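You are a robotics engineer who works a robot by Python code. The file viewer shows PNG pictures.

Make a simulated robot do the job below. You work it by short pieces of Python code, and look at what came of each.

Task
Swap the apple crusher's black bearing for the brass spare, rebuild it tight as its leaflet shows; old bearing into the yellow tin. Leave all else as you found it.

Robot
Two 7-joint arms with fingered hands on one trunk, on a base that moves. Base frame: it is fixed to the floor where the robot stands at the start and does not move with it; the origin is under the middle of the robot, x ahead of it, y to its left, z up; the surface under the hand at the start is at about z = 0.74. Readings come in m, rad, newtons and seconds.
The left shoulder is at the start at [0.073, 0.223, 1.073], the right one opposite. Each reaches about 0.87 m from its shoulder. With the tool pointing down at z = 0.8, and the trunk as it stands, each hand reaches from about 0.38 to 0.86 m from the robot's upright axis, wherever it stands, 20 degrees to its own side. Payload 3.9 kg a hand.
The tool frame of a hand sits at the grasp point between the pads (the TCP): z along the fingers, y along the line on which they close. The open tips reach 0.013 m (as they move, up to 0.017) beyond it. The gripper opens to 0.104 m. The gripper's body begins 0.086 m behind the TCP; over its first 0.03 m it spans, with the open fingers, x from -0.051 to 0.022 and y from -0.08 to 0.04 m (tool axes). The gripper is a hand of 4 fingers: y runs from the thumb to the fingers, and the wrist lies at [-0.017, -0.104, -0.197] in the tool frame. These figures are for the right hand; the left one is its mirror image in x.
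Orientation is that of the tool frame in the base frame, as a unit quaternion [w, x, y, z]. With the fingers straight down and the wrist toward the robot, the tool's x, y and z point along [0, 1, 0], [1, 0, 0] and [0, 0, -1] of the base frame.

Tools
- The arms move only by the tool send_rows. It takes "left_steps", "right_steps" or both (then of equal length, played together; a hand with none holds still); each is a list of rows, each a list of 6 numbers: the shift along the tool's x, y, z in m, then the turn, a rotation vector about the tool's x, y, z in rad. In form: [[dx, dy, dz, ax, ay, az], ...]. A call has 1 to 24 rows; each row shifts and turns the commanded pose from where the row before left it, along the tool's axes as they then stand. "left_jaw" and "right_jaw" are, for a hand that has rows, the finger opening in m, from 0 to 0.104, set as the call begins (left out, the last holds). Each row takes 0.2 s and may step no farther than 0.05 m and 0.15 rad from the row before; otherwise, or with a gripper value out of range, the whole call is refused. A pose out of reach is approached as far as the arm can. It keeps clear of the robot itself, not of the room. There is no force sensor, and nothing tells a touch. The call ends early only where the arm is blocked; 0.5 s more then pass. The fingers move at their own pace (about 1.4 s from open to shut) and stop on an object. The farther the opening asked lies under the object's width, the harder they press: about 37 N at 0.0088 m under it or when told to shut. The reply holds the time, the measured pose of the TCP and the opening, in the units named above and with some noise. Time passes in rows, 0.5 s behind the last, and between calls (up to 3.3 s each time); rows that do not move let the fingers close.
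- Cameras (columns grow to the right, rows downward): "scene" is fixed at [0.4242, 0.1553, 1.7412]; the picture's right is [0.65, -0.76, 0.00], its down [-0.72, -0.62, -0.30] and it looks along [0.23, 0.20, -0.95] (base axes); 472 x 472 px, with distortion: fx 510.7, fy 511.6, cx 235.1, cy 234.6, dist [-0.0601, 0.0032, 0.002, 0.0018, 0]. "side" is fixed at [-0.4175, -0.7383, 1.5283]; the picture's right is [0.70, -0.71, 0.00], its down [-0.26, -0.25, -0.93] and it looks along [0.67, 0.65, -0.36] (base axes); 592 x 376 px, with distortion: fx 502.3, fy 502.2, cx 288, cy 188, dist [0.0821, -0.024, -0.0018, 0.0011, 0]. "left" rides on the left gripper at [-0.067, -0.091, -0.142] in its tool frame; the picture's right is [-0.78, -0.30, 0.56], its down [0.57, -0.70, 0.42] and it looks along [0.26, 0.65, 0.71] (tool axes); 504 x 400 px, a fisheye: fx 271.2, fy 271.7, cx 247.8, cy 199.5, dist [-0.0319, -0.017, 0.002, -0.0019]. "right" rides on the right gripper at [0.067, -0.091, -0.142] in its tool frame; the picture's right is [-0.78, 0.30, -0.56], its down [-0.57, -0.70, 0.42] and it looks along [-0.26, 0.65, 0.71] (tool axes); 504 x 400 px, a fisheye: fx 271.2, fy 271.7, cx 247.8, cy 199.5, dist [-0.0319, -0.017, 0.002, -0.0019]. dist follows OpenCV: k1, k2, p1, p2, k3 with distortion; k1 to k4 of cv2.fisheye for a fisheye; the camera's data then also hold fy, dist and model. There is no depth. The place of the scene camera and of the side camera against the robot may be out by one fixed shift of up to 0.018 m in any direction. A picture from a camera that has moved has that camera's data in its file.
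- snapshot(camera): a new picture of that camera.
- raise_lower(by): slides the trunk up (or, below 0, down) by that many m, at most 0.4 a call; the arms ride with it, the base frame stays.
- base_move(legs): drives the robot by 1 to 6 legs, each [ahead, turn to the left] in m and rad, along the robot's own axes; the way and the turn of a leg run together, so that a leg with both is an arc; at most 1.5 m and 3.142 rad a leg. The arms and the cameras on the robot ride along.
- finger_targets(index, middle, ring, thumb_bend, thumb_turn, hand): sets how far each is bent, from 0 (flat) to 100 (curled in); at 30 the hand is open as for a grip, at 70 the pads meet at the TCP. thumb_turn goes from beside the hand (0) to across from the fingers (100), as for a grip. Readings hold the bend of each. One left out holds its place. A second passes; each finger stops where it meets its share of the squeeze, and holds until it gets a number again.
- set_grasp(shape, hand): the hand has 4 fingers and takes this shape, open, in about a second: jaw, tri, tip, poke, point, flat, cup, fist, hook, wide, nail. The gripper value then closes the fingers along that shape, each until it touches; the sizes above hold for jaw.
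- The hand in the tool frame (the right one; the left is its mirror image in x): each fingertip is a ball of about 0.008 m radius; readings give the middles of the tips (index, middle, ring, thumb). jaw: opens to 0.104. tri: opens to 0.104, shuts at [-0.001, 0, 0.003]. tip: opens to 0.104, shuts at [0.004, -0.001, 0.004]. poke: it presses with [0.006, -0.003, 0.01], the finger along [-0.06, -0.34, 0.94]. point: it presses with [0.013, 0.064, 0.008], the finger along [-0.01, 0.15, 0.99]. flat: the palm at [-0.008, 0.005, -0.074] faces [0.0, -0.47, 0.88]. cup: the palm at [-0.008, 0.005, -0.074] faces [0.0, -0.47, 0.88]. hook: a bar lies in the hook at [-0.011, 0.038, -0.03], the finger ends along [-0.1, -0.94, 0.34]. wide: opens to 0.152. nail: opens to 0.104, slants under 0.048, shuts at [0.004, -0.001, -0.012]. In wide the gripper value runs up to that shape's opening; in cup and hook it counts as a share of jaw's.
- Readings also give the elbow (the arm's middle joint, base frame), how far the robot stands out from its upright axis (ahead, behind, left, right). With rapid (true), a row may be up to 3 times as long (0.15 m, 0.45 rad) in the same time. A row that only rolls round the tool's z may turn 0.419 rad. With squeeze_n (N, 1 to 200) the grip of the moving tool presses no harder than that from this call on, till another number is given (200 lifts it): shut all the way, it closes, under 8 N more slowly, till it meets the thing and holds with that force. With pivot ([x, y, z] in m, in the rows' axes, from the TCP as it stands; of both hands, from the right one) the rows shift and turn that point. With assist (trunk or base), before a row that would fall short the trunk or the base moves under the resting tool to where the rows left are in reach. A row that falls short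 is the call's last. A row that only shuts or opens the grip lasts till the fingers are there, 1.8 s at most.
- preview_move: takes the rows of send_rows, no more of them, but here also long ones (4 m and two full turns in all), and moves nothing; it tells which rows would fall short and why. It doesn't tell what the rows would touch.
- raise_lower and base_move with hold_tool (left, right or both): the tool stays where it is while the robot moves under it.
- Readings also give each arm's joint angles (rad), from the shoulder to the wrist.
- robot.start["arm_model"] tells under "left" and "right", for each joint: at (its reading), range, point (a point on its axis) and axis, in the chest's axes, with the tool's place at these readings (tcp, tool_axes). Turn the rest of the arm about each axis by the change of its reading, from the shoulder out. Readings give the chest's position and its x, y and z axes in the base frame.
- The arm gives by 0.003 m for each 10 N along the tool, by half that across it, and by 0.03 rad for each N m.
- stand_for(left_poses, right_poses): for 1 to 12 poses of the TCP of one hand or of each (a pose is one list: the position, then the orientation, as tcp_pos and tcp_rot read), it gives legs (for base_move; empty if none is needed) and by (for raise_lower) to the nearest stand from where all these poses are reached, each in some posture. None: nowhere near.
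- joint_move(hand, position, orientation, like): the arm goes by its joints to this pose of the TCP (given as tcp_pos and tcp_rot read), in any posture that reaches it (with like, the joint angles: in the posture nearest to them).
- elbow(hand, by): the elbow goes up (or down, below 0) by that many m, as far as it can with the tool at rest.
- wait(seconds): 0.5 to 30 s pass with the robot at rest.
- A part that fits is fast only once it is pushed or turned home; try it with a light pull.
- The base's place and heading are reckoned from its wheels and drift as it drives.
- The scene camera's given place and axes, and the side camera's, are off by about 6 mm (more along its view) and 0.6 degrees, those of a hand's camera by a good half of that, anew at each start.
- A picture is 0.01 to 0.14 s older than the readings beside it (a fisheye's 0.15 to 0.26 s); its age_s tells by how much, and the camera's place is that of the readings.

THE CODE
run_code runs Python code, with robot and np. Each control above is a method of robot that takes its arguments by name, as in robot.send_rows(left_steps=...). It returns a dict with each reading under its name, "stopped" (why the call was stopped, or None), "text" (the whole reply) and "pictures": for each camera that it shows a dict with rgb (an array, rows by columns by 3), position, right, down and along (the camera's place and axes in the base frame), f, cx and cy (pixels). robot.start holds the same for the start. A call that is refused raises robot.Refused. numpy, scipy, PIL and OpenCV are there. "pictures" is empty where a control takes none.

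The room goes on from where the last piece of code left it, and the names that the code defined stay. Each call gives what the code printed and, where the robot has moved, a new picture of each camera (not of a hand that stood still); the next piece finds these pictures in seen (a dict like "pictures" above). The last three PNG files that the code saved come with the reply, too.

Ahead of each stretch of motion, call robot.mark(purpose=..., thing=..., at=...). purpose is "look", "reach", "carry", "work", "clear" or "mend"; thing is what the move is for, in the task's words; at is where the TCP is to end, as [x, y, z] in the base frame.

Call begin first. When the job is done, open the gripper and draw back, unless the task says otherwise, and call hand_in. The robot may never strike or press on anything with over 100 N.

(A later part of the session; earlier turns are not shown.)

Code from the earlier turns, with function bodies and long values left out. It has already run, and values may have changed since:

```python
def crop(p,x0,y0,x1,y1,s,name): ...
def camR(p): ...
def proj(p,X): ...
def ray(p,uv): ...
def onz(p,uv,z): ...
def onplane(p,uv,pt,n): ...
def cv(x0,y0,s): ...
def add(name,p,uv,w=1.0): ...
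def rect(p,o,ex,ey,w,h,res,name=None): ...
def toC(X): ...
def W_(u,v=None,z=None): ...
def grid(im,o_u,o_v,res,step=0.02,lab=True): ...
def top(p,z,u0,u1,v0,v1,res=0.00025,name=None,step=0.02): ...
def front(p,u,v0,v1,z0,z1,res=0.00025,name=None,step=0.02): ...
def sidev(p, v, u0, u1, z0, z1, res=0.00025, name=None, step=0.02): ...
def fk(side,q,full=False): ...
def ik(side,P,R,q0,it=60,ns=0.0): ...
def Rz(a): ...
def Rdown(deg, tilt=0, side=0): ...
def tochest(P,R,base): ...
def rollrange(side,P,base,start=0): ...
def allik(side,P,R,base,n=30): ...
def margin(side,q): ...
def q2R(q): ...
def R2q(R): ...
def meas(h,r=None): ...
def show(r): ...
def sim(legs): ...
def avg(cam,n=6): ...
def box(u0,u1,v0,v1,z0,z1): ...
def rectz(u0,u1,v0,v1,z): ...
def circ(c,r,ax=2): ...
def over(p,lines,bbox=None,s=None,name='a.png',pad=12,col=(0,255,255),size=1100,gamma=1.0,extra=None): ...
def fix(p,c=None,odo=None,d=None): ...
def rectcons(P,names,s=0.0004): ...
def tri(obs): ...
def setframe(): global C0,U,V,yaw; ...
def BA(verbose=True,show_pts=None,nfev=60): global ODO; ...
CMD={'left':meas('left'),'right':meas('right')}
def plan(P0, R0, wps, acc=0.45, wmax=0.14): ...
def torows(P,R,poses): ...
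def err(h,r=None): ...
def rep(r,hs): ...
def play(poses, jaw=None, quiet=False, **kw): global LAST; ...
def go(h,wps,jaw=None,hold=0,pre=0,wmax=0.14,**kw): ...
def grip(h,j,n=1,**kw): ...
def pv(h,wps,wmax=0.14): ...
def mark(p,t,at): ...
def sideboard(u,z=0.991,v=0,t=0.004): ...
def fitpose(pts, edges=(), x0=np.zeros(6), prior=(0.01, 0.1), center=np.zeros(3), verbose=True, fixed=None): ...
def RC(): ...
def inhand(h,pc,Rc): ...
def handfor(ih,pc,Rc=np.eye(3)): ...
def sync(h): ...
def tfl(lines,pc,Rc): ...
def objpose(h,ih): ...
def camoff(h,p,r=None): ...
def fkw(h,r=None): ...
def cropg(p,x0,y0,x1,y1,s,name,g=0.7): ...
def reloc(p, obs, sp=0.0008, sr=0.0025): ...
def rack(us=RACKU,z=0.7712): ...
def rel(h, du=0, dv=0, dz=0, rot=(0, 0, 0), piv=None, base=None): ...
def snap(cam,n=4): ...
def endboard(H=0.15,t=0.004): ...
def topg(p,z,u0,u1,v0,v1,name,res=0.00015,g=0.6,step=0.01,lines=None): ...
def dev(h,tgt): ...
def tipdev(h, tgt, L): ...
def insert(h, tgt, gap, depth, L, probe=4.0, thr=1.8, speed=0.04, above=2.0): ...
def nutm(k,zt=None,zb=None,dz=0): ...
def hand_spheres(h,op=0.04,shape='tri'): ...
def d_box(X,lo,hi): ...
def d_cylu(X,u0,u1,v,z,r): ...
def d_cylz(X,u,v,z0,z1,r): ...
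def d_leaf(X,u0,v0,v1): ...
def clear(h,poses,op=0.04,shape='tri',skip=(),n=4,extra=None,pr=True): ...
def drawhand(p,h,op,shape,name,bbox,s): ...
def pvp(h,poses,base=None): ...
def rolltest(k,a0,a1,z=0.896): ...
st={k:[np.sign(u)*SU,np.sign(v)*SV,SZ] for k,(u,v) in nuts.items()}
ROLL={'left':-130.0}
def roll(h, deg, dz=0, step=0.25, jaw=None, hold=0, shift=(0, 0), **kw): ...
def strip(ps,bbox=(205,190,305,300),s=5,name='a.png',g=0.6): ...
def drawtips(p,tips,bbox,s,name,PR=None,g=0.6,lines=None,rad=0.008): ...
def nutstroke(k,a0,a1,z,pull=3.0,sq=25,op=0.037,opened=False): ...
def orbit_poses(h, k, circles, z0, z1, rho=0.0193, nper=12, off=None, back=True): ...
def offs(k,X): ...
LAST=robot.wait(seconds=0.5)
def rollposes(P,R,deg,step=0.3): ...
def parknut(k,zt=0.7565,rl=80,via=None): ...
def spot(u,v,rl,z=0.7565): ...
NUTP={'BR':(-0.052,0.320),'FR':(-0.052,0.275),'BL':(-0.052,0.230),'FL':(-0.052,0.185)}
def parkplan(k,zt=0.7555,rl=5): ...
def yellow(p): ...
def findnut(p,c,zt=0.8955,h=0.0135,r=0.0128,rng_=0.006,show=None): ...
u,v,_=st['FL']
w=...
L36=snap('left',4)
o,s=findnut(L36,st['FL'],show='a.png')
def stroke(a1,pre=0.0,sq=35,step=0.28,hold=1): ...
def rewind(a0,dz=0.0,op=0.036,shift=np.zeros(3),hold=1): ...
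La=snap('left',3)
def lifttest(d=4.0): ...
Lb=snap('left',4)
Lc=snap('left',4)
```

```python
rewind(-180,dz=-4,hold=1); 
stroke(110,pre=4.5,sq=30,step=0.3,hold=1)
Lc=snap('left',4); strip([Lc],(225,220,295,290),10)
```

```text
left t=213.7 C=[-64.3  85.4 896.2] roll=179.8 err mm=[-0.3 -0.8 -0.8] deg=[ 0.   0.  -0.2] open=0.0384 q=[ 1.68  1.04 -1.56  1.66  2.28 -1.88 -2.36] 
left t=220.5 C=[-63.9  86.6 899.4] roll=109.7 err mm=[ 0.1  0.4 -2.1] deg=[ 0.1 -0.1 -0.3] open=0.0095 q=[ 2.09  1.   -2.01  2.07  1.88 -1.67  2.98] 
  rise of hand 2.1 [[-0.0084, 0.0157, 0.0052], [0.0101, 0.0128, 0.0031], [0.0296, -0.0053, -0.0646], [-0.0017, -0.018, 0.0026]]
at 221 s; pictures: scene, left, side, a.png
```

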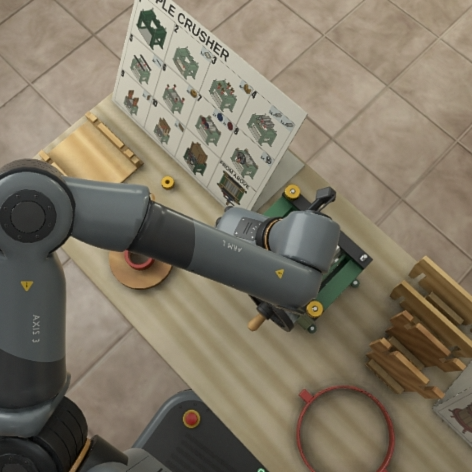

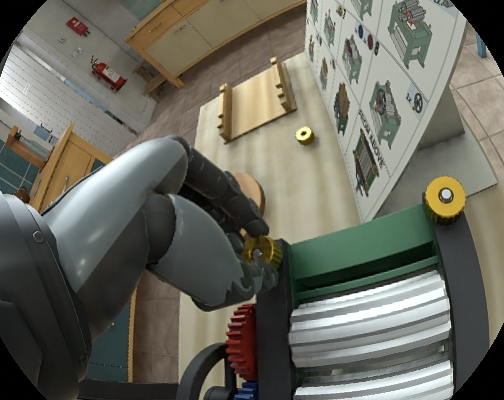

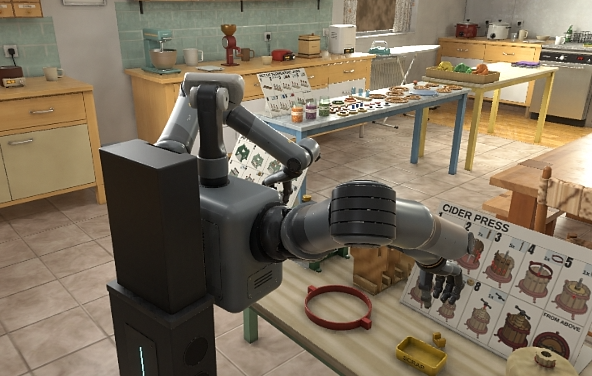

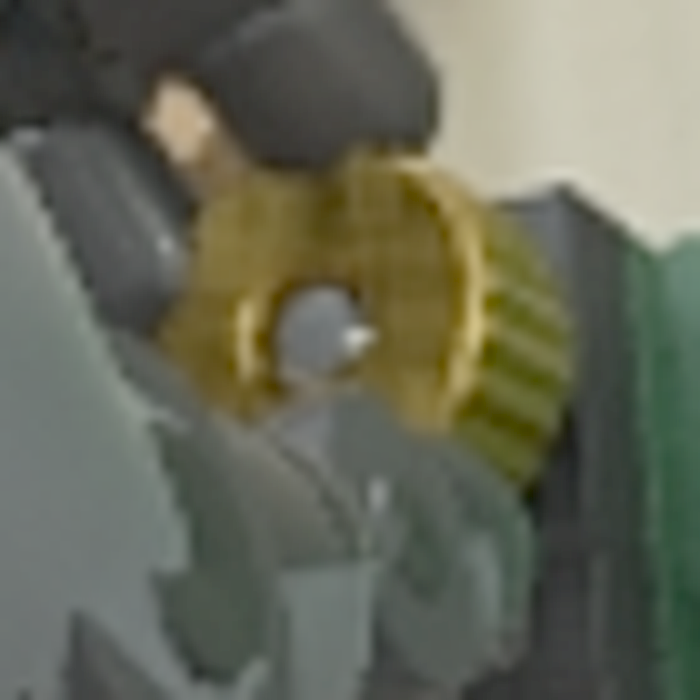

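```python
rewind(-180,dz=-4.5,hold=2); Lb4=snap('left',8); strip([L36,Lb,Lb4],(232,228,292,288),8)
```

```text
left t=226.1 C=[-62.3  86.  897. ] roll=-179.9 err mm=[ 1.7 -0.2  0. ] deg=[ 0.2 -0.2  0.1] open=0.0371 q=[ 1.68  1.04 -1.57  1.66  2.28 -1.87 -2.35]
at 226 s; pictures: scene, left, side, a.png
```

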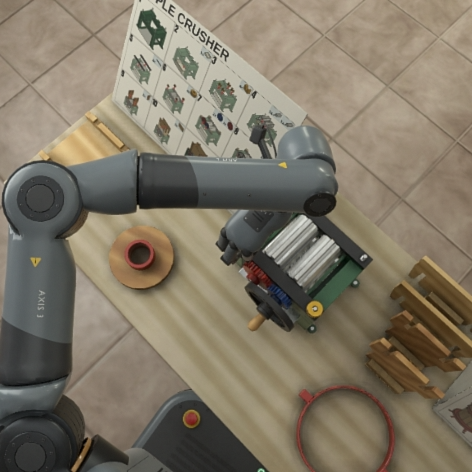

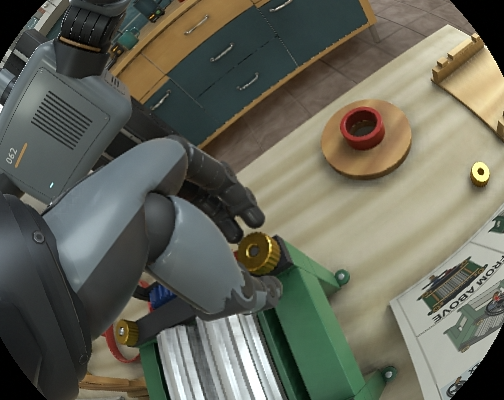

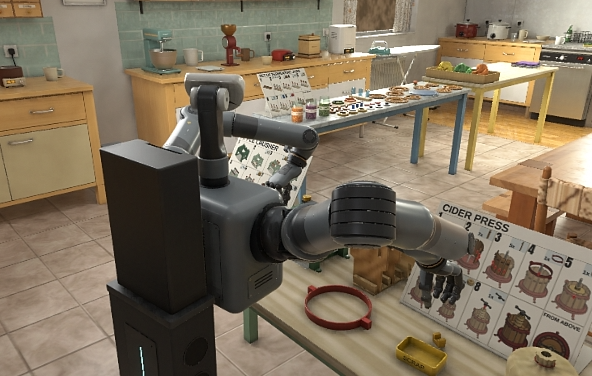

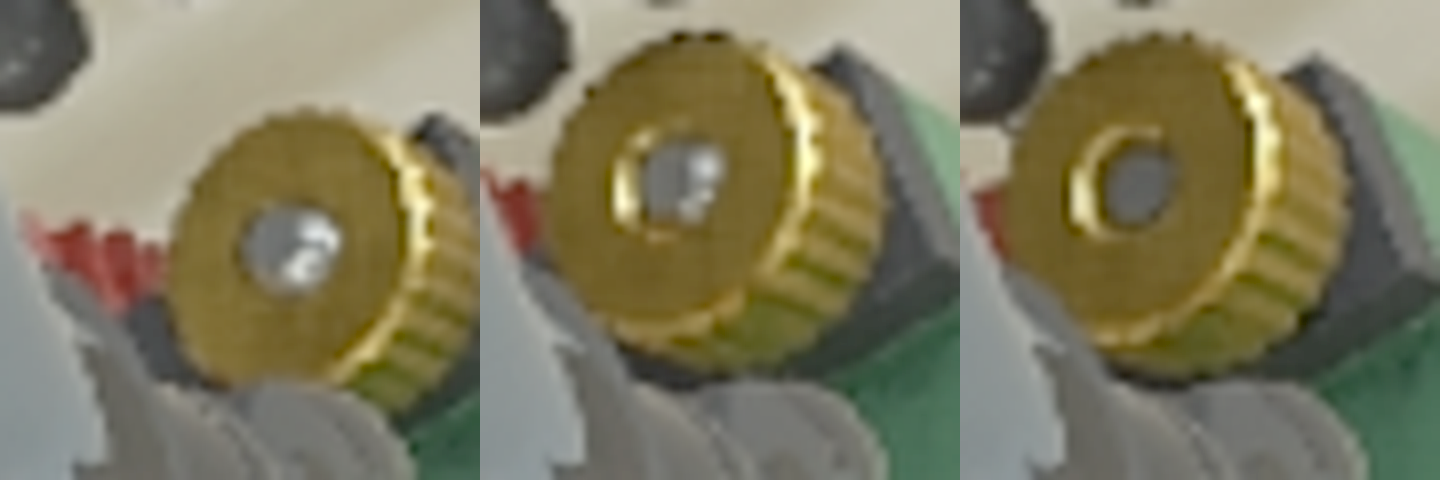

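```python
mark('work','front-left thumb nut',CMD['left'][0])
stroke(110,pre=3.5,sq=30)
print(err('left'), meas('left')[0])
free=lifttest(3.0); print(free, err('left'), meas('left')[0])
p=snap('left'); strip([p],bbox=(175,160,335,330),s=5,name='a.png')
```

```text
left t=232.8 C=[-64.9  85.7 900.1] roll=110.0 err mm=[-0.9 -0.5 -0.4] deg=[ 0.4  0.1 -0. ] open=0.0144 q=[ 2.11  0.98 -2.03  2.06  1.9  -1.66  2.97] 
  rise of hand 3.3 [[-0.0084, 0.0155, 0.0037], [0.0119, 0.0123, 0.0029], [0.0305, -0.005, -0.0642], [-0.0008, -0.0166, 0.0021]]
(array([-0.8917, -0.526 , -0.4   ]), array([ 0.4478,  0.0981, -0.0049])) [0.6124 0.3095 0.9001]
  lift test 1.6 of 3.0
False (array([-1.0899,  0.6618, -1.8   ]), array([ 0.3113,  0.1855, -0.0049])) [0.6123 0.3107 0.9017]
at 233 s; pictures: scene, left, side, a.png
```

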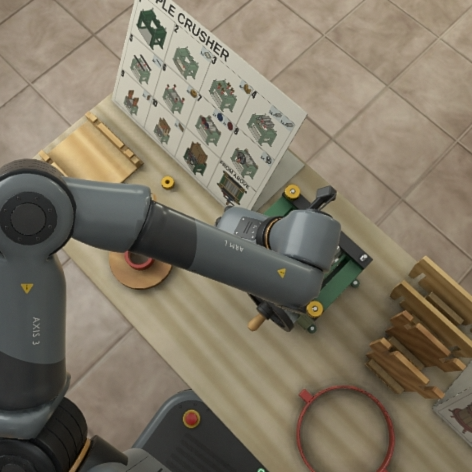

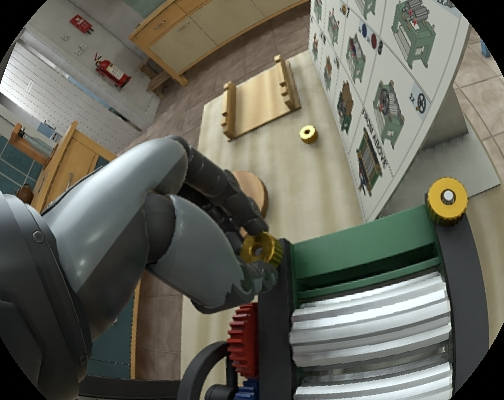

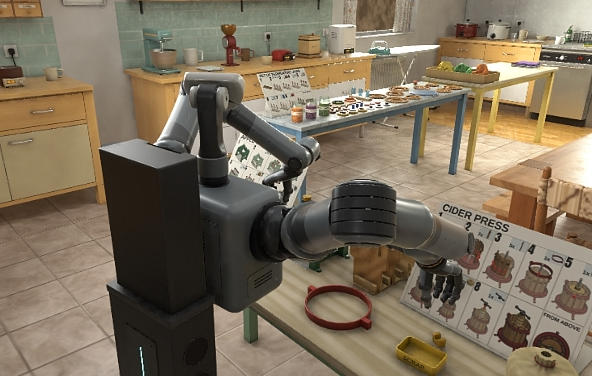

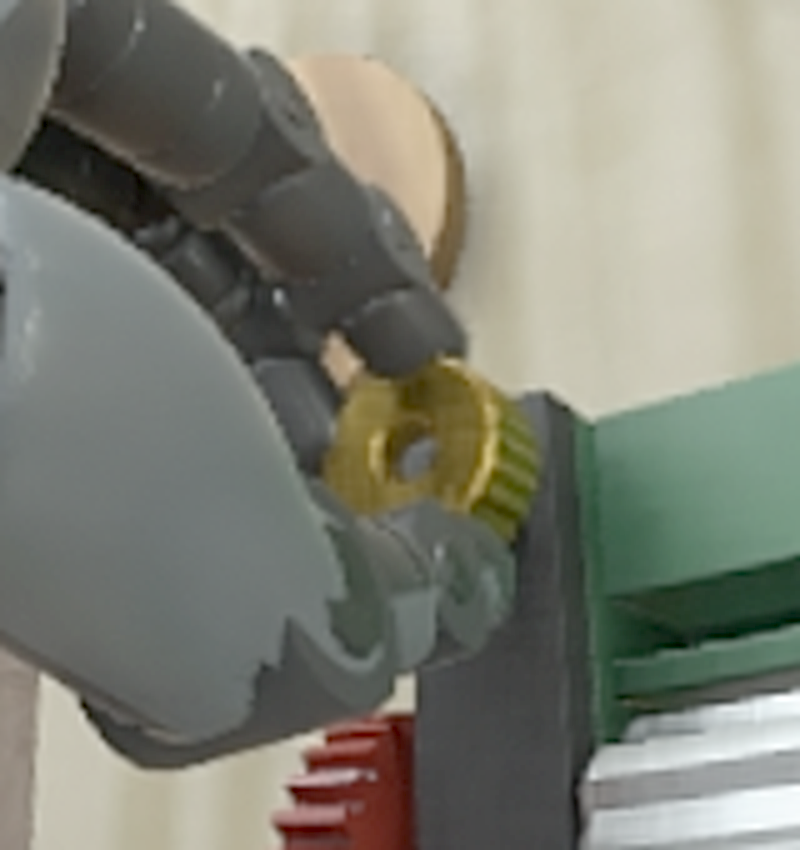

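```python
z=CMD['left'][0][2]
rewind(-180,dz=(0.8980-z)*1000,op=0.037,hold=2)
p=snap('left'); 
best=[(findnut(p,st['FL'][:2],zt=zt,rng_=0.003)) for zt in (0.899,0.900,0.901,0.902)]
print([(np.round(b[0]*1000,1),round(float(b[1]),3)) for b in best])
over(p,nutm('FL',zt=0.9005,zb=0.887),pad=30,name='a.png',gamma=0.6,size=800)
```

```text
left t=238.7 C=[-62.3  84.5 897.6] roll=179.9 err mm=[ 1.7 -1.7 -0.4] deg=[ 0.2  0.  -0.1] open=0.0386 q=[ 1.7   1.03 -1.58  1.65  2.29 -1.87 -2.36] 
[(array([-63.3,  86.5, 899. ]), 0.66), (array([-62.6,  86.8, 900. ]), 0.684), (array([-62.1,  87.3, 901. ]), 0.699), (array([-61.4,  87.7, 902. ]), 0.705)]
a.png left cv(206,200,7)
at 239 s; pictures: scene, left, side, a.png
```

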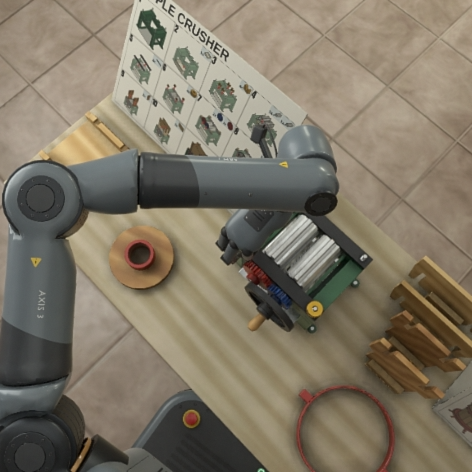

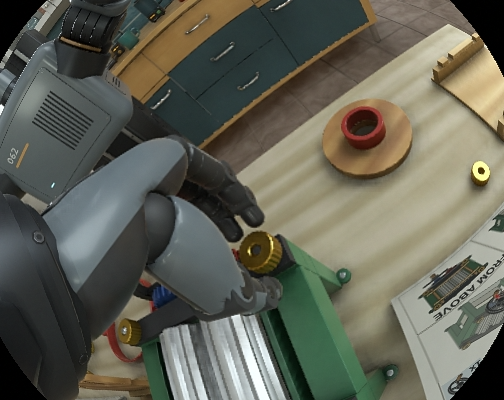

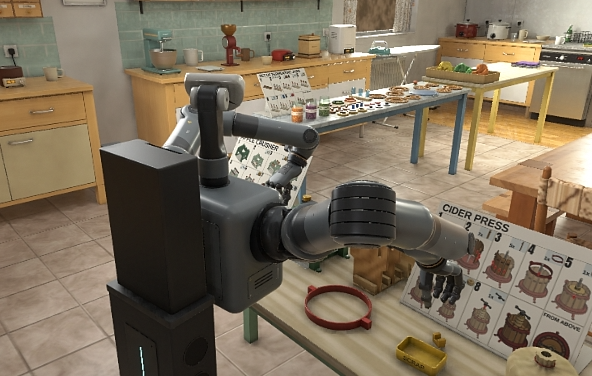

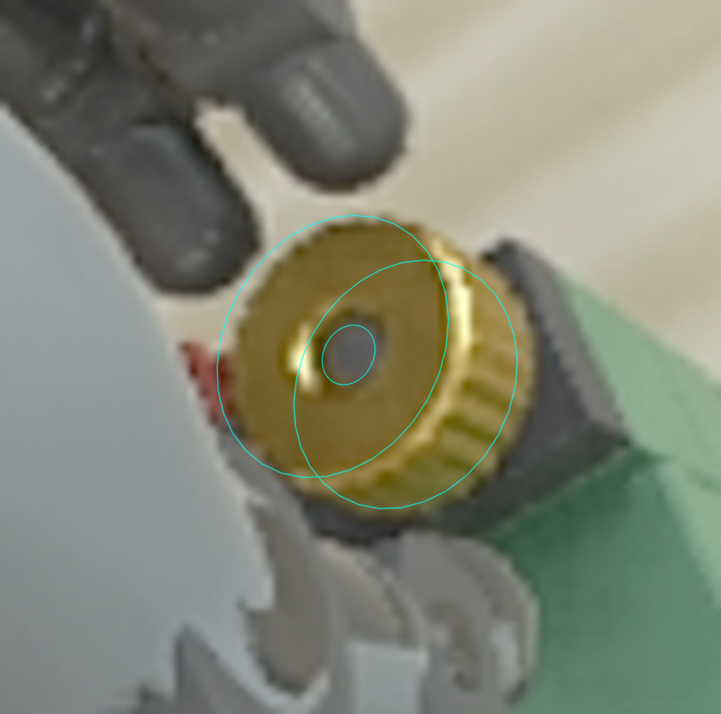

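```python
go('left',[(*rel('left',dz=-2.8),0.02)],quiet=True)
r=grip('left',0.0,squeeze_n=35); print(r['left_fingertips'])
go('left',[(*rel('left',dz=3.5),0.012)],hold=1)
print(LAST['left_fingertips'])
p=snap('left'); strip([p],bbox=(195,190,315,310),s=6,name='a.png')
```

```text
left t=240.9 C=[-62.8  85.7 894.8] roll=-179.9 err mm=[ 1.2 -0.5 -0.4] deg=[0.3 0.  0.1] open=0.0158 q=[ 1.69  1.03 -1.58  1.66  2.29 -1.87 -2.36] 
[[-0.008, 0.0169, 0.0043], [0.0107, 0.0134, 0.0044], [0.03, -0.0068, -0.0585], [0.0013, -0.0181, 0.0022]]
left t=242.0 C=[-61.3  85.6 898.3] roll=179.9 err mm=[ 2.7 -0.6 -0.4] deg=[ 0.2 -0.1 -0.1] open=0.0135 q=[ 1.69  1.03 -1.58  1.66  2.29 -1.88 -2.36] 
[[-0.008, 0.0169, 0.0043], [0.0107, 0.0134, 0.0044], [0.0309, -0.0043, -0.0635], [-0.0001, -0.017, 0.0015]]
at 242 s; pictures: scene, left, side, a.png
```

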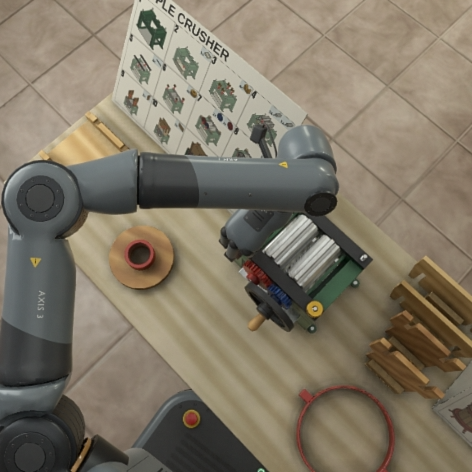

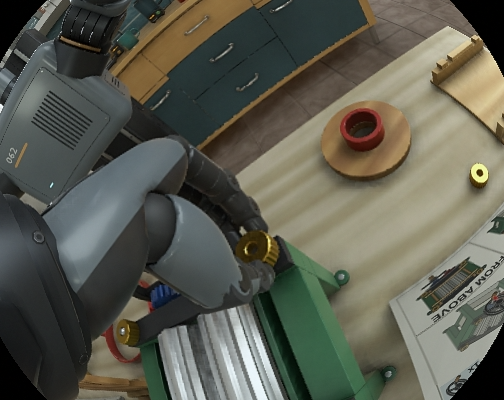

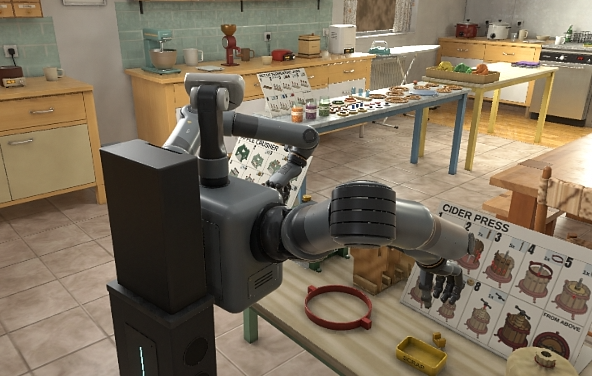

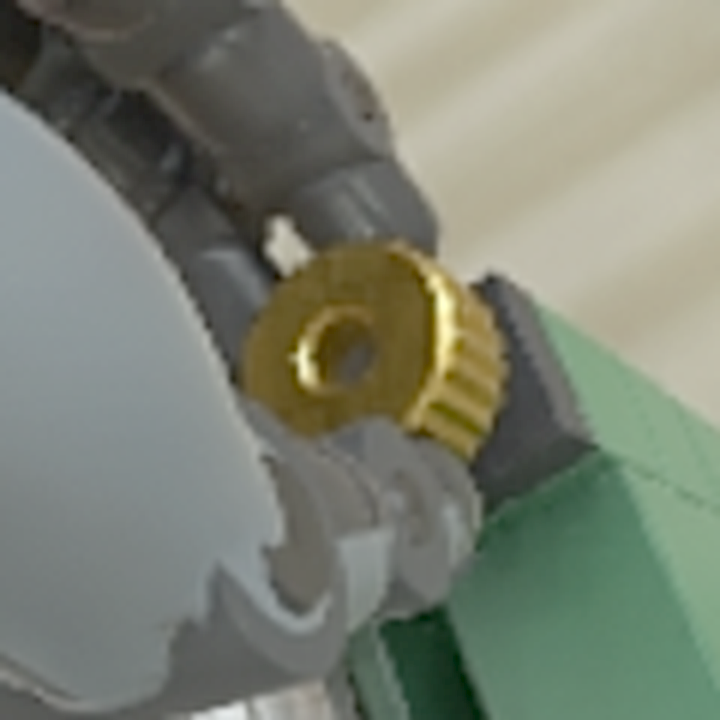

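```python
mark('carry','front-left thumb nut',W_(*NUTP['FL'],0.757))
go('left',[(*rel('left',dz=14),0.025)])
print(LAST['left_fingertips'])
p=snap('left'); strip([p],bbox=(195,190,315,310),s=6,name='a.png')
```

```text
left t=243.1 C=[-63.4  85.7 912.4] roll=179.9 err mm=[ 0.6 -0.5 -0.3] deg=[ 0.2 -0.1 -0.1] open=0.0147 q=[ 1.72  1.04 -1.58  1.66  2.31 -1.89 -2.35] 
[[-0.008, 0.0169, 0.0043], [0.0119, 0.013, 0.0024], [0.0293, -0.0045, -0.0654], [-0.0001, -0.017, 0.0015]]
at 243 s; pictures: scene, left, side, a.png
```

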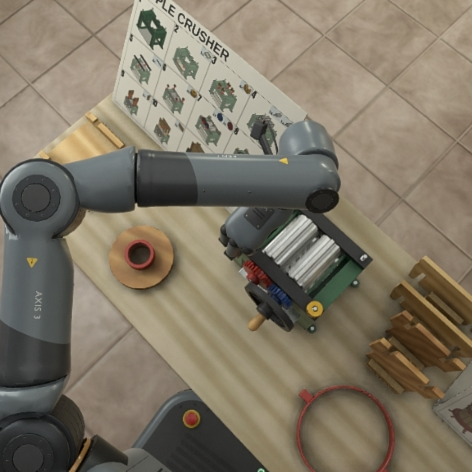

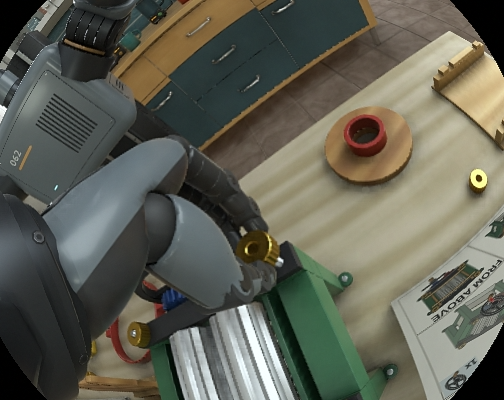

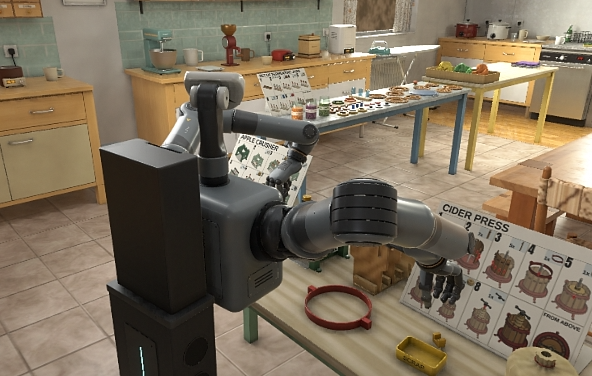

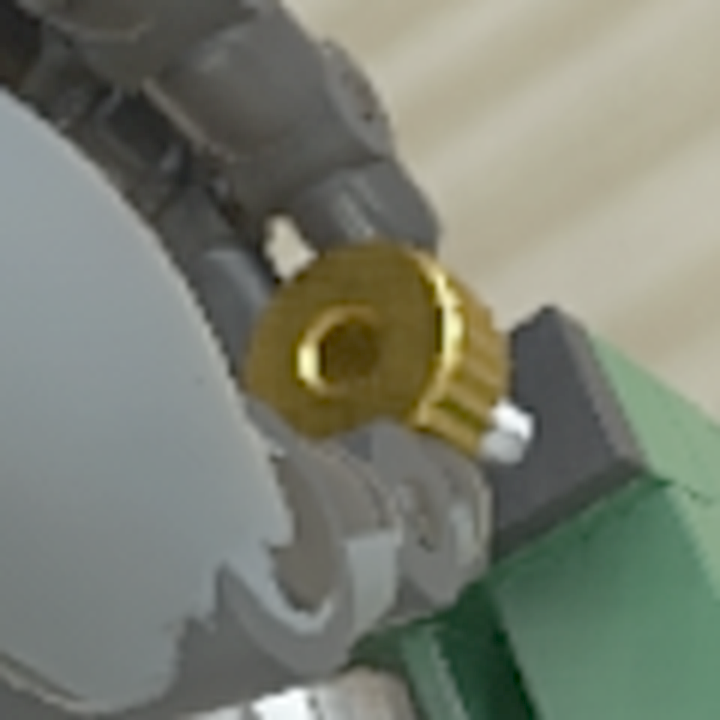

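```python
sync('left'); u,v=NUTP['FL']; u=-0.056
for rl in (-90,-60):
    w=[(W_(-0.066,0.095,0.935),Rdown(-165),0.15,0.02),(W_(-0.07,0.17,0.925),Rdown(rl-20),0.2,0.04),(W_(u,v,0.81),Rdown(rl),0.2,0.02),(W_(u,v,0.766),None,0.1,0.002),(W_(u,v,0.758),None,0.02)]
    ps=plan(*CMD['left'],w); clear('left',ps[2:],0.026,skip=['table']); clear('left',ps[-1:],0.038,skip=['table']); pv('left',w)
```

```text
clear: leaf 24mm(row 13, z-35) | barF 36mm(row 8, z-50) | frame 39mm(row 9, z-50) | red 48mm(row 0, z4)
clear: leaf 24mm(row 0, z-35) | frame 37mm(row 0, z-50) | barF 54mm(row 0, z-90) | disc 77mm(row 0, z-14)
16 rows: every row is in reach
left fingertips at the last pose, as now bent (base frame): [[0.621, 0.391, 0.754], [0.64, 0.393, 0.755], [0.66, 0.409, 0.823], [0.632, 0.424, 0.756]]
clear: leaf 20mm(row 17, z4) | barF 35mm(row 12, z-50) | frame 39mm(row 13, z-50) | red 45mm(row 0, z4)
clear: leaf 17mm(row 0, z4) | frame 37mm(row 0, z-50) | barF 52mm(row 0, z-90) | disc 63mm(row 0, z-22)
20 rows: every row is in reach
left fingertips at the last pose, as now bent (base frame): [[0.63, 0.388, 0.754], [0.646, 0.4, 0.755], [0.656, 0.423, 0.823], [0.623, 0.423, 0.756]]
at 243 s; pictures: scene, side
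```

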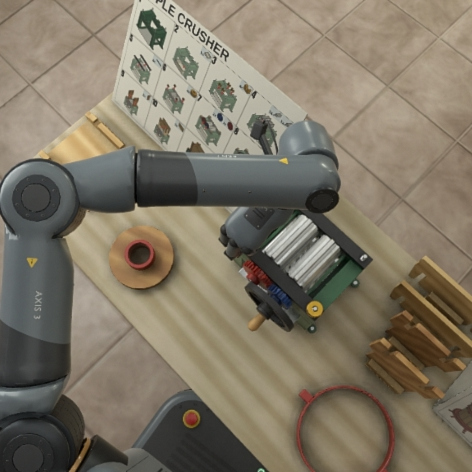

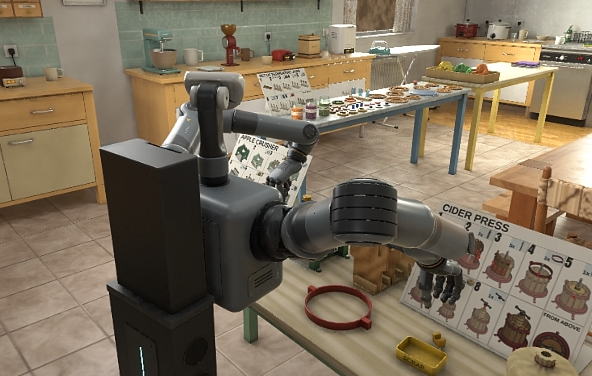

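```python
rl=-90; NUTP['FL']=(u,v)
mark('carry','front-left thumb nut',W_(u,v,0.7585))
w=[(W_(-0.066,0.095,0.935),Rdown(-165),0.15,0.02),(W_(-0.07,0.17,0.925),Rdown(rl-20),0.2,0.04),(W_(u,v,0.81),Rdown(rl),0.2,0.02),(W_(u,v,0.766),None,0.1,0.002),(W_(u,v,0.7585),None,0.02)]
go('left',w,hold=1); ROLL['left']=rl
mark('clear','front-left thumb nut',W_(u,v,0.7585))
r=grip('left',0.038); print(r['left_fingertips'])
p=snap('left'); print(findnut(p,(u,v),zt=0.7596,show='a.png'))
```

```text
left t=246.7 C=[-55.7 185.3 759.5] roll=-90.2 err mm=[0.3 0.3 1. ] deg=[ 0.1 -0.1 -0.2] open=0.0143 q=[ 1.46  1.36 -1.78  1.61  2.51 -1.04 -1.63] 
left t=248.1 C=[-55.4 186.4 760.4] roll=-90.2 err mm=[0.6 1.4 1.9] deg=[ 0.2 -0.1 -0.2] open=0.0396 q=[ 1.46  1.36 -1.78  1.61  2.51 -1.04 -1.63] 
[[-0.0079, 0.0274, 0.0035], [0.0107, 0.0272, 0.0038], [0.0298, -0.0068, -0.0552], [0.0001, -0.0275, 0.0015]]
a.png left cv(221,213,8)
(array([-0.0582,  0.1878,  0.7596]), np.float64(0.7349051237106323))
at 248 s; pictures: scene, left, side, a.png
```

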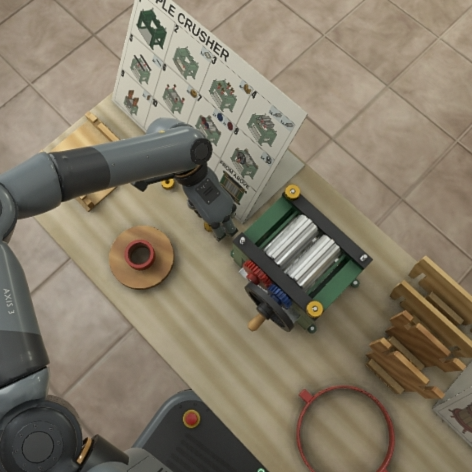

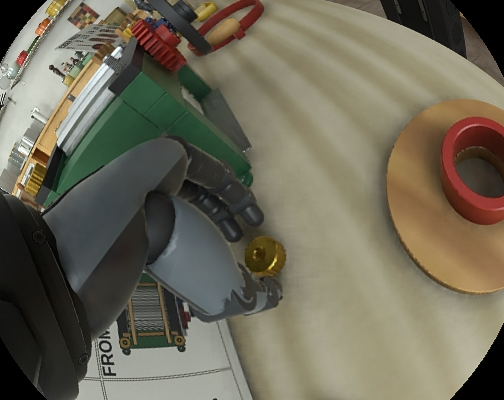

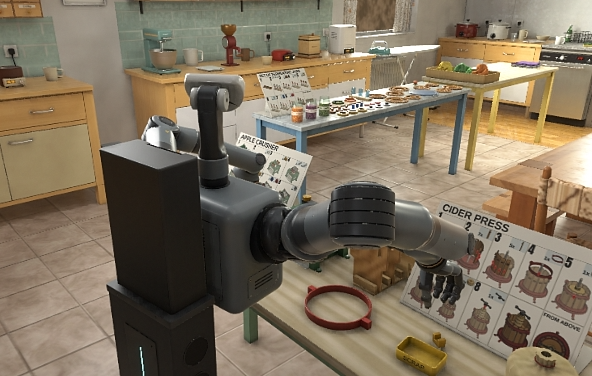

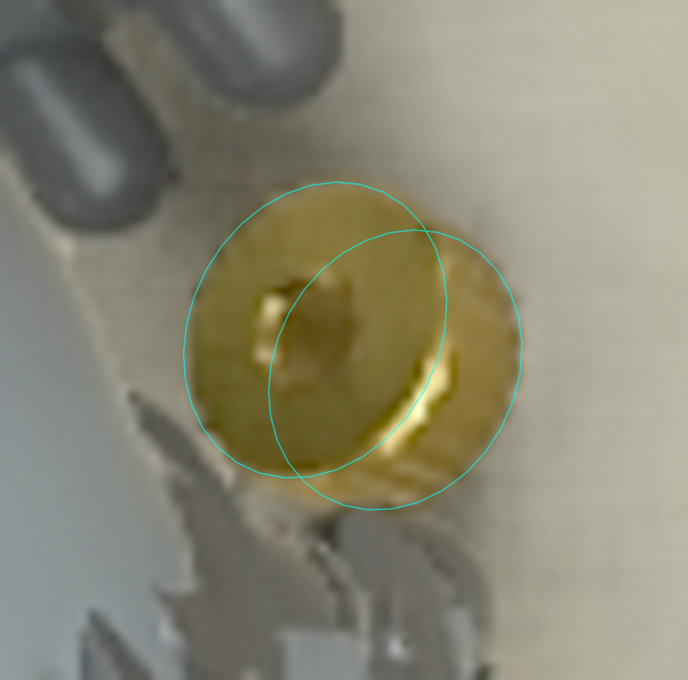

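```python
NUTP['FL']=(-0.0582,0.1878)
u,v,_=st['BL']
for rl in (-130,-120,-110,-100,-90,-80,-60,-30,0,60,110,130):
    print(rl,end=' '); clear('left',[(W_(u,v,0.8945),Rdown(rl))],0.037,skip=['table','barB'],n=3)
c=toC(CMD['left'][0])
w=[(W_(c[0],c[1],0.80),None,0.12,0.02),(W_(-0.055,0.17,0.93),None,0.22,0.04),(W_(0.02,0.085,0.95),None,0.2,0.03),(W_(u,v,0.93),Rdown(-90),0.15,0.01),(W_(u,v,0.912),None,0.06)]
ps=plan(*CMD['left'],w); clear('left',ps[1:],0.037,skip=['table']); pv('left',w)
print(robot.start['arm_model']['left'])
```

```text
-130 clear: leaf 2mm(row 0, z-156) | rollL 7mm(row 0, z4) | frame 17mm(row 0, z4)
-120 clear: leaf 3mm(row 0, z-135) | rollL 9mm(row 0, z4) | frame 17mm(row 0, z4)
-110 clear: leaf 8mm(row 0, z-135) | rollL 11mm(row 0, z4) | frame 17mm(row 0, z4)
-100 clear: rollL 8mm(row 0, z4) | leaf 15mm(row 0, z-135) | frame 17mm(row 0, z4)
-90 clear: rollL 8mm(row 0, z4) | frame 17mm(row 0, z4) | leaf 19mm(row 0, z-14)
-80 clear: rollL 9mm(row 0, z4) | frame 17mm(row 0, z4) | leaf 22mm(row 0, z-5)
-60 clear: rollL 16mm(row 0, z4) | frame 17mm(row 0, z4) | leaf 28mm(row 0, z-50)
-30 clear: frame 18mm(row 0, z4) | leaf 19mm(row 0, z-35) | rollL 30mm(row 0, z4)
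0 clear: leaf 7mm(row 0, z-55) | frame 18mm(row 0, z3) | rollL 30mm(row 0, z3)
60 clear: rollL 10mm(row 0, z3) | leaf 12mm(row 0, z-20) | frame 18mm(row 0, z3)
110 clear: leaf 18mm(row 0, z-4) | frame 18mm(row 0, z3) | rollL 20mm(row 0, z3)
130 clear: frame 18mm(row 0, z4) | leaf 24mm(row 0, z4) | rollL 29mm(row 0, z3)
clear: barB 18mm(row 9, z4) | rollL 20mm(row 9, z4) | leaf 24mm(row 9, z3) | barF 33mm(row 1, z-50)
11 rows: every row is in reach
left fingertips at the last pose, as now bent (base frame): [[0.73, 0.272, 0.908], [0.75, 0.271, 0.908], [0.772, 0.303, 0.967], [0.744, 0.326, 0.91]]
{'at': [0.16563, 1.05819, 0.55501, 2.3438, 1.22051, -1.89595, 0.49515], 'range': [[-1.15192, 2.96706], [-0.40143, 2.56563], [-2.56563, 2.56563], [0.03491, 2.51327], [-2.86234, 2.86234], [-2.00713, 2.00713], [-3.00197, 3.00197]], 'point': [[0.0698, 0.1534, 0.0001], [0.0732, 0.2228, 0.0004], [0.0836, 0.2982, -0.0413], [0.131, 0.4805, -0.1211], [0.2014, 0.4545, -0.0366], [0.3346, 0.4043, 0.1565], [0.3677, 0.4043, 0.1125]], 'axis': [[0.0, -0.9553, -0.2956], [0.9863, -0.0487, 0.1576], [-0.1198, -0.8686, 0.4808], [0.6162, -0.4448, -0.65], [-0.4736, 0.4502, -0.757], [-0.3796, -0.8799, -0.2858], [-0.6018, 0.0002, 0.7987]], 'slides': [False, False, False, False, False, False, False], 'tcp': [0.439, 0.3875, -0.0401], 'tool_axes': [[0.0002, 1.0, -0.0001], [1.0, -0.0002, 0.0], [0.0, -0.0001, -1.0]]}
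at 248 s; pictures: scene, side
```

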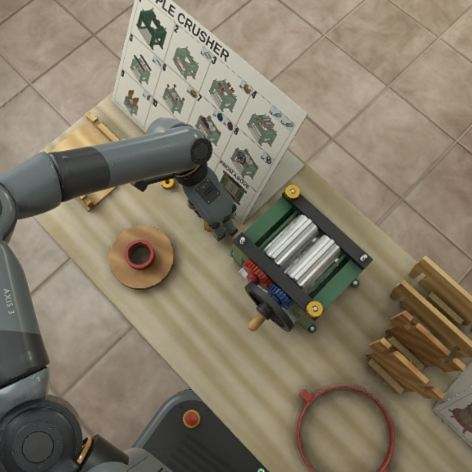

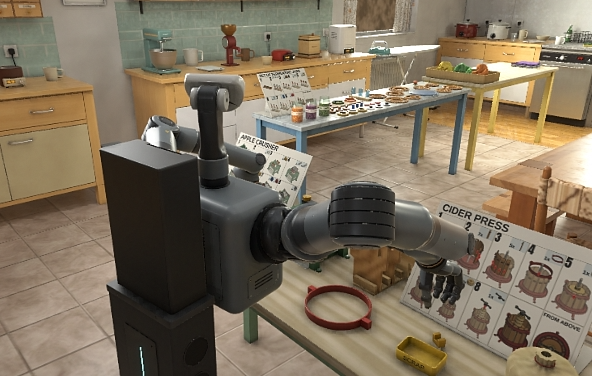

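```python
mark('reach','back-left thumb nut',W_(u,v,0.8945))
w[-1]=(W_(u,v,0.910),None,0.06)
go('left',w,hold=1,jaw=0.037)
p=snap('left'); o=findnut(p,(u,v),show='a.png'); print(o)
p2=snap('scene'); print(findnut(p2,NUTP['FL'],zt=0.7596))
```

```text
left t=250.9 C=[ 64.   84.8 910.4] roll=-90.2 err mm=[ 0.2 -0.9  0.4] deg=[-0.1 -0.1 -0.2] open=0.0382 q=[ 1.66  1.04 -1.59  1.28  2.51 -1.28 -1.33] 
a.png left cv(228,219,8)
(array([0.0643, 0.0851, 0.8955]), np.float64(0.6959322690963745))
(array([-0.0582,  0.183 ,  0.7596]), np.float64(0.8042814135551453))
at 251 s; pictures: scene, left, side, a.png
```

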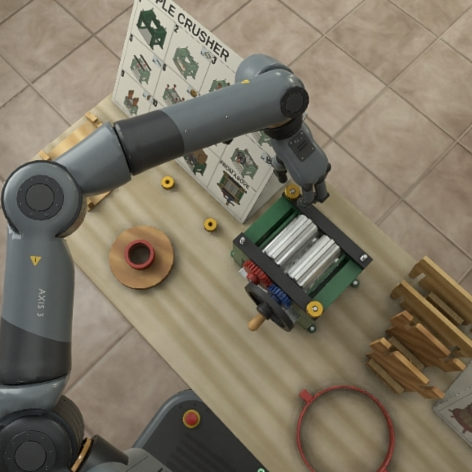

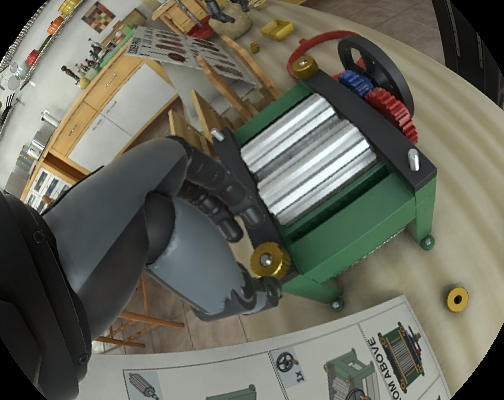

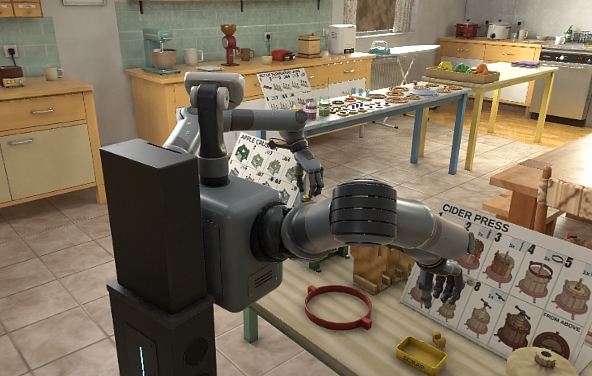

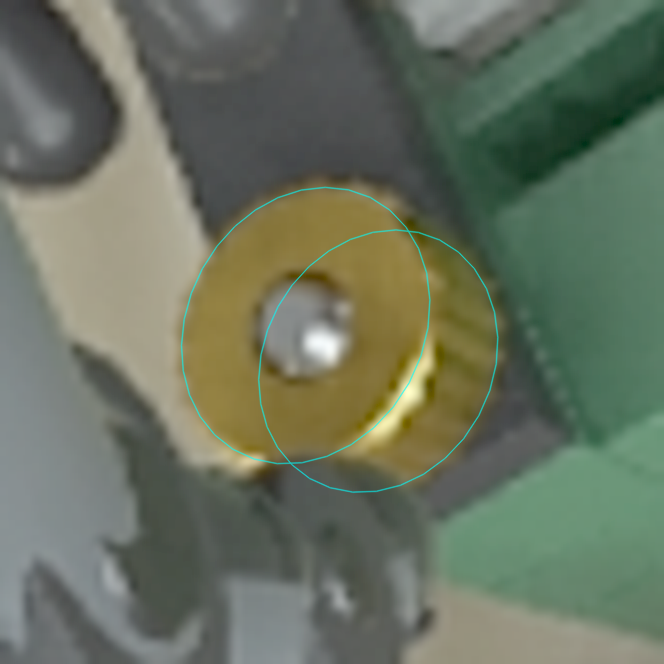

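```python
print(findnut(p,NUTP['FL'],zt=0.7596))
go('left',[(W_(u+0.0002,v,0.8948),Rdown(-90),0.04)])
P,R=CMD['left']
for a1 in (110,120,130):
    r=pvp('left',rollposes(P,R,a1+90,0.28)); print(a1,r['text'][:200].split('\n')[0])
mark('work','back-left thumb nut',P)
stroke(110,sq=35)
p=snap('left'); strip([p],bbox=(195,190,315,310),s=5,name='a.png')
```

```text
(array([-0.0555,  0.1832,  0.7596]), np.float64(0.7823720574378967))
left t=251.8 C=[ 64.4  86.2 895. ] roll=-90.2 err mm=[0.4 0.5 0.2] deg=[-0.1 -0.1 -0.2] open=0.0382 q=[ 1.63  1.04 -1.59  1.28  2.5  -1.26 -1.34] 
110 every row is in reach
120 every row is in reach
130 every row is in reach
left t=257.3 C=[ 63.3  86.5 896.9] roll=109.9 err mm=[-0.7  0.8  2.1] deg=[ 0.2 -0.1 -0.1] open=0.0141 q=[ 1.97  0.66 -2.03  1.44  1.89 -1.67  2.69] 
  rise of hand 2.3 [[-0.0084, 0.0153, 0.0042], [0.0105, 0.0124, 0.0036], [0.0299, -0.0051, -0.0647], [-0.0003, -0.0178, 0.0022]]
at 257 s; pictures: scene, left, side, a.png
```

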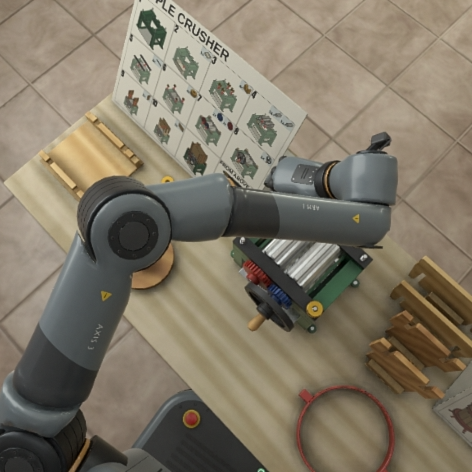

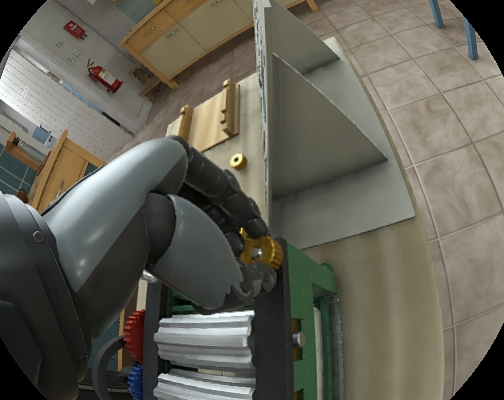

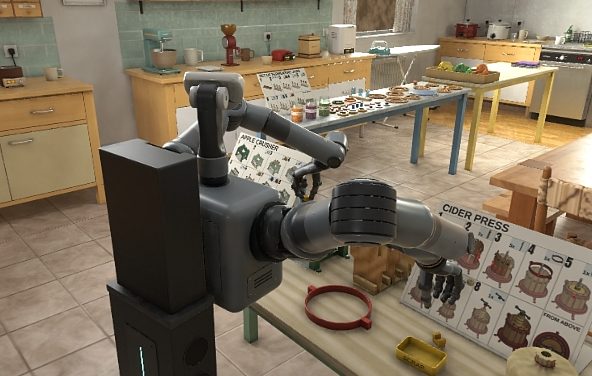

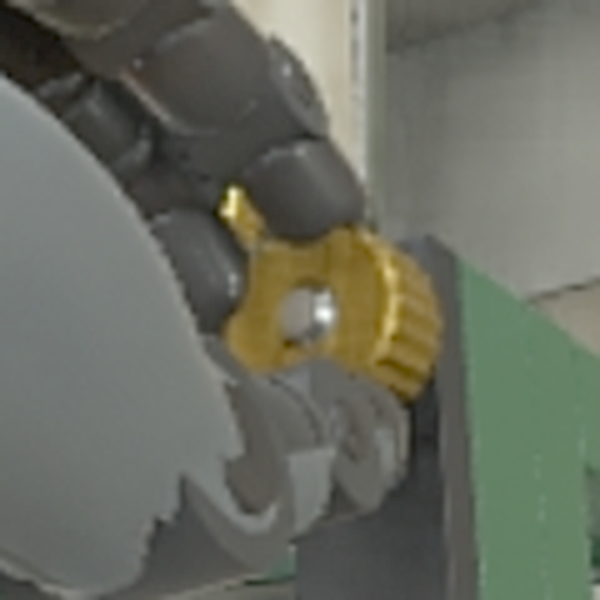

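```python
PS=[]
for i in range(3):
    rewind(-92,dz=-0.3 if i==0 else 0,op=0.037,hold=1); PS.append(snap('left'))
    stroke(125,sq=35)
rewind(-92,op=0.037,hold=1); PS.append(snap('left'))
strip(PS,bbox=(225,220,300,295),s=5,name='a.png')
```

```text
left t=261.9 C=[ 65.4  84.7 895.7] roll=-91.8 err mm=[ 1.4 -1.   1.2] deg=[-0.2 -0.   0.2] open=0.0362 q=[ 1.49  1.03 -1.36  1.29  2.35 -1.34 -1.29] 
left t=267.0 C=[ 63.7  86.6 897.2] roll=125.0 err mm=[-0.3  0.9  2.7] deg=[ 0.7 -0.2 -0. ] open=0.0147 q=[ 1.87  0.62 -1.91  1.27  1.92 -1.83  2.86] 
  rise of hand 1.3 [[-0.0082, 0.0151, 0.0028], [0.0111, 0.0145, 0.0044], [0.0296, -0.0052, -0.0638], [-0.0003, -0.0174, 0.0019]]
left t=271.6 C=[ 65.1  86.2 894.2] roll=-92.1 err mm=[ 1.1  0.5 -0.3] deg=[-0.   0.1 -0.1] open=0.0391 q=[ 1.46  1.03 -1.3   1.28  2.31 -1.36 -1.28] 
left t=276.9 C=[ 63.1  86.7 895.1] roll=125.2 err mm=[-0.9  1.   0.6] deg=[ 0.3 -0.   0.2] open=0.0142 q=[ 1.85  0.63 -1.89  1.27  1.92 -1.84  2.86] 
  rise of hand 0.8 [[-0.0081, 0.016, 0.0039], [0.011, 0.0131, 0.0023], [0.0303, -0.0054, -0.0656], [-0.0005, -0.0178, 0.0021]]
left t=281.4 C=[ 64.3  84.8 895.9] roll=-91.8 err mm=[ 0.3 -0.9  1.4] deg=[-0.2  0.1  0.2] open=0.0373 q=[ 1.47  1.03 -1.31  1.29  2.32 -1.36 -1.28] 
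left t=286.5 C=[ 64.3  86.9 896.9] roll=125.0 err mm=[0.3 1.2 2.4] deg=[ 0.2  0.2 -0. ] open=0.0113 q=[ 1.85  0.63 -1.87  1.27  1.91 -1.85  2.86] 
  rise of hand 1.9 [[-0.0081, 0.0149, 0.0037], [0.0113, 0.0117, 0.0026], [0.0299, -0.0052, -0.0644], [-0.0001, -0.0201, 0.0023]]
left t=291.3 C=[ 64.   85.1 895.2] roll=-92.4 err mm=[-0.  -0.6  0.7] deg=[-0.3 -0.  -0.4] open=0.0380 q=[ 1.46  1.03 -1.31  1.28  2.32 -1.36 -1.29]
at 291 s; pictures: scene, left, side, a.png
```

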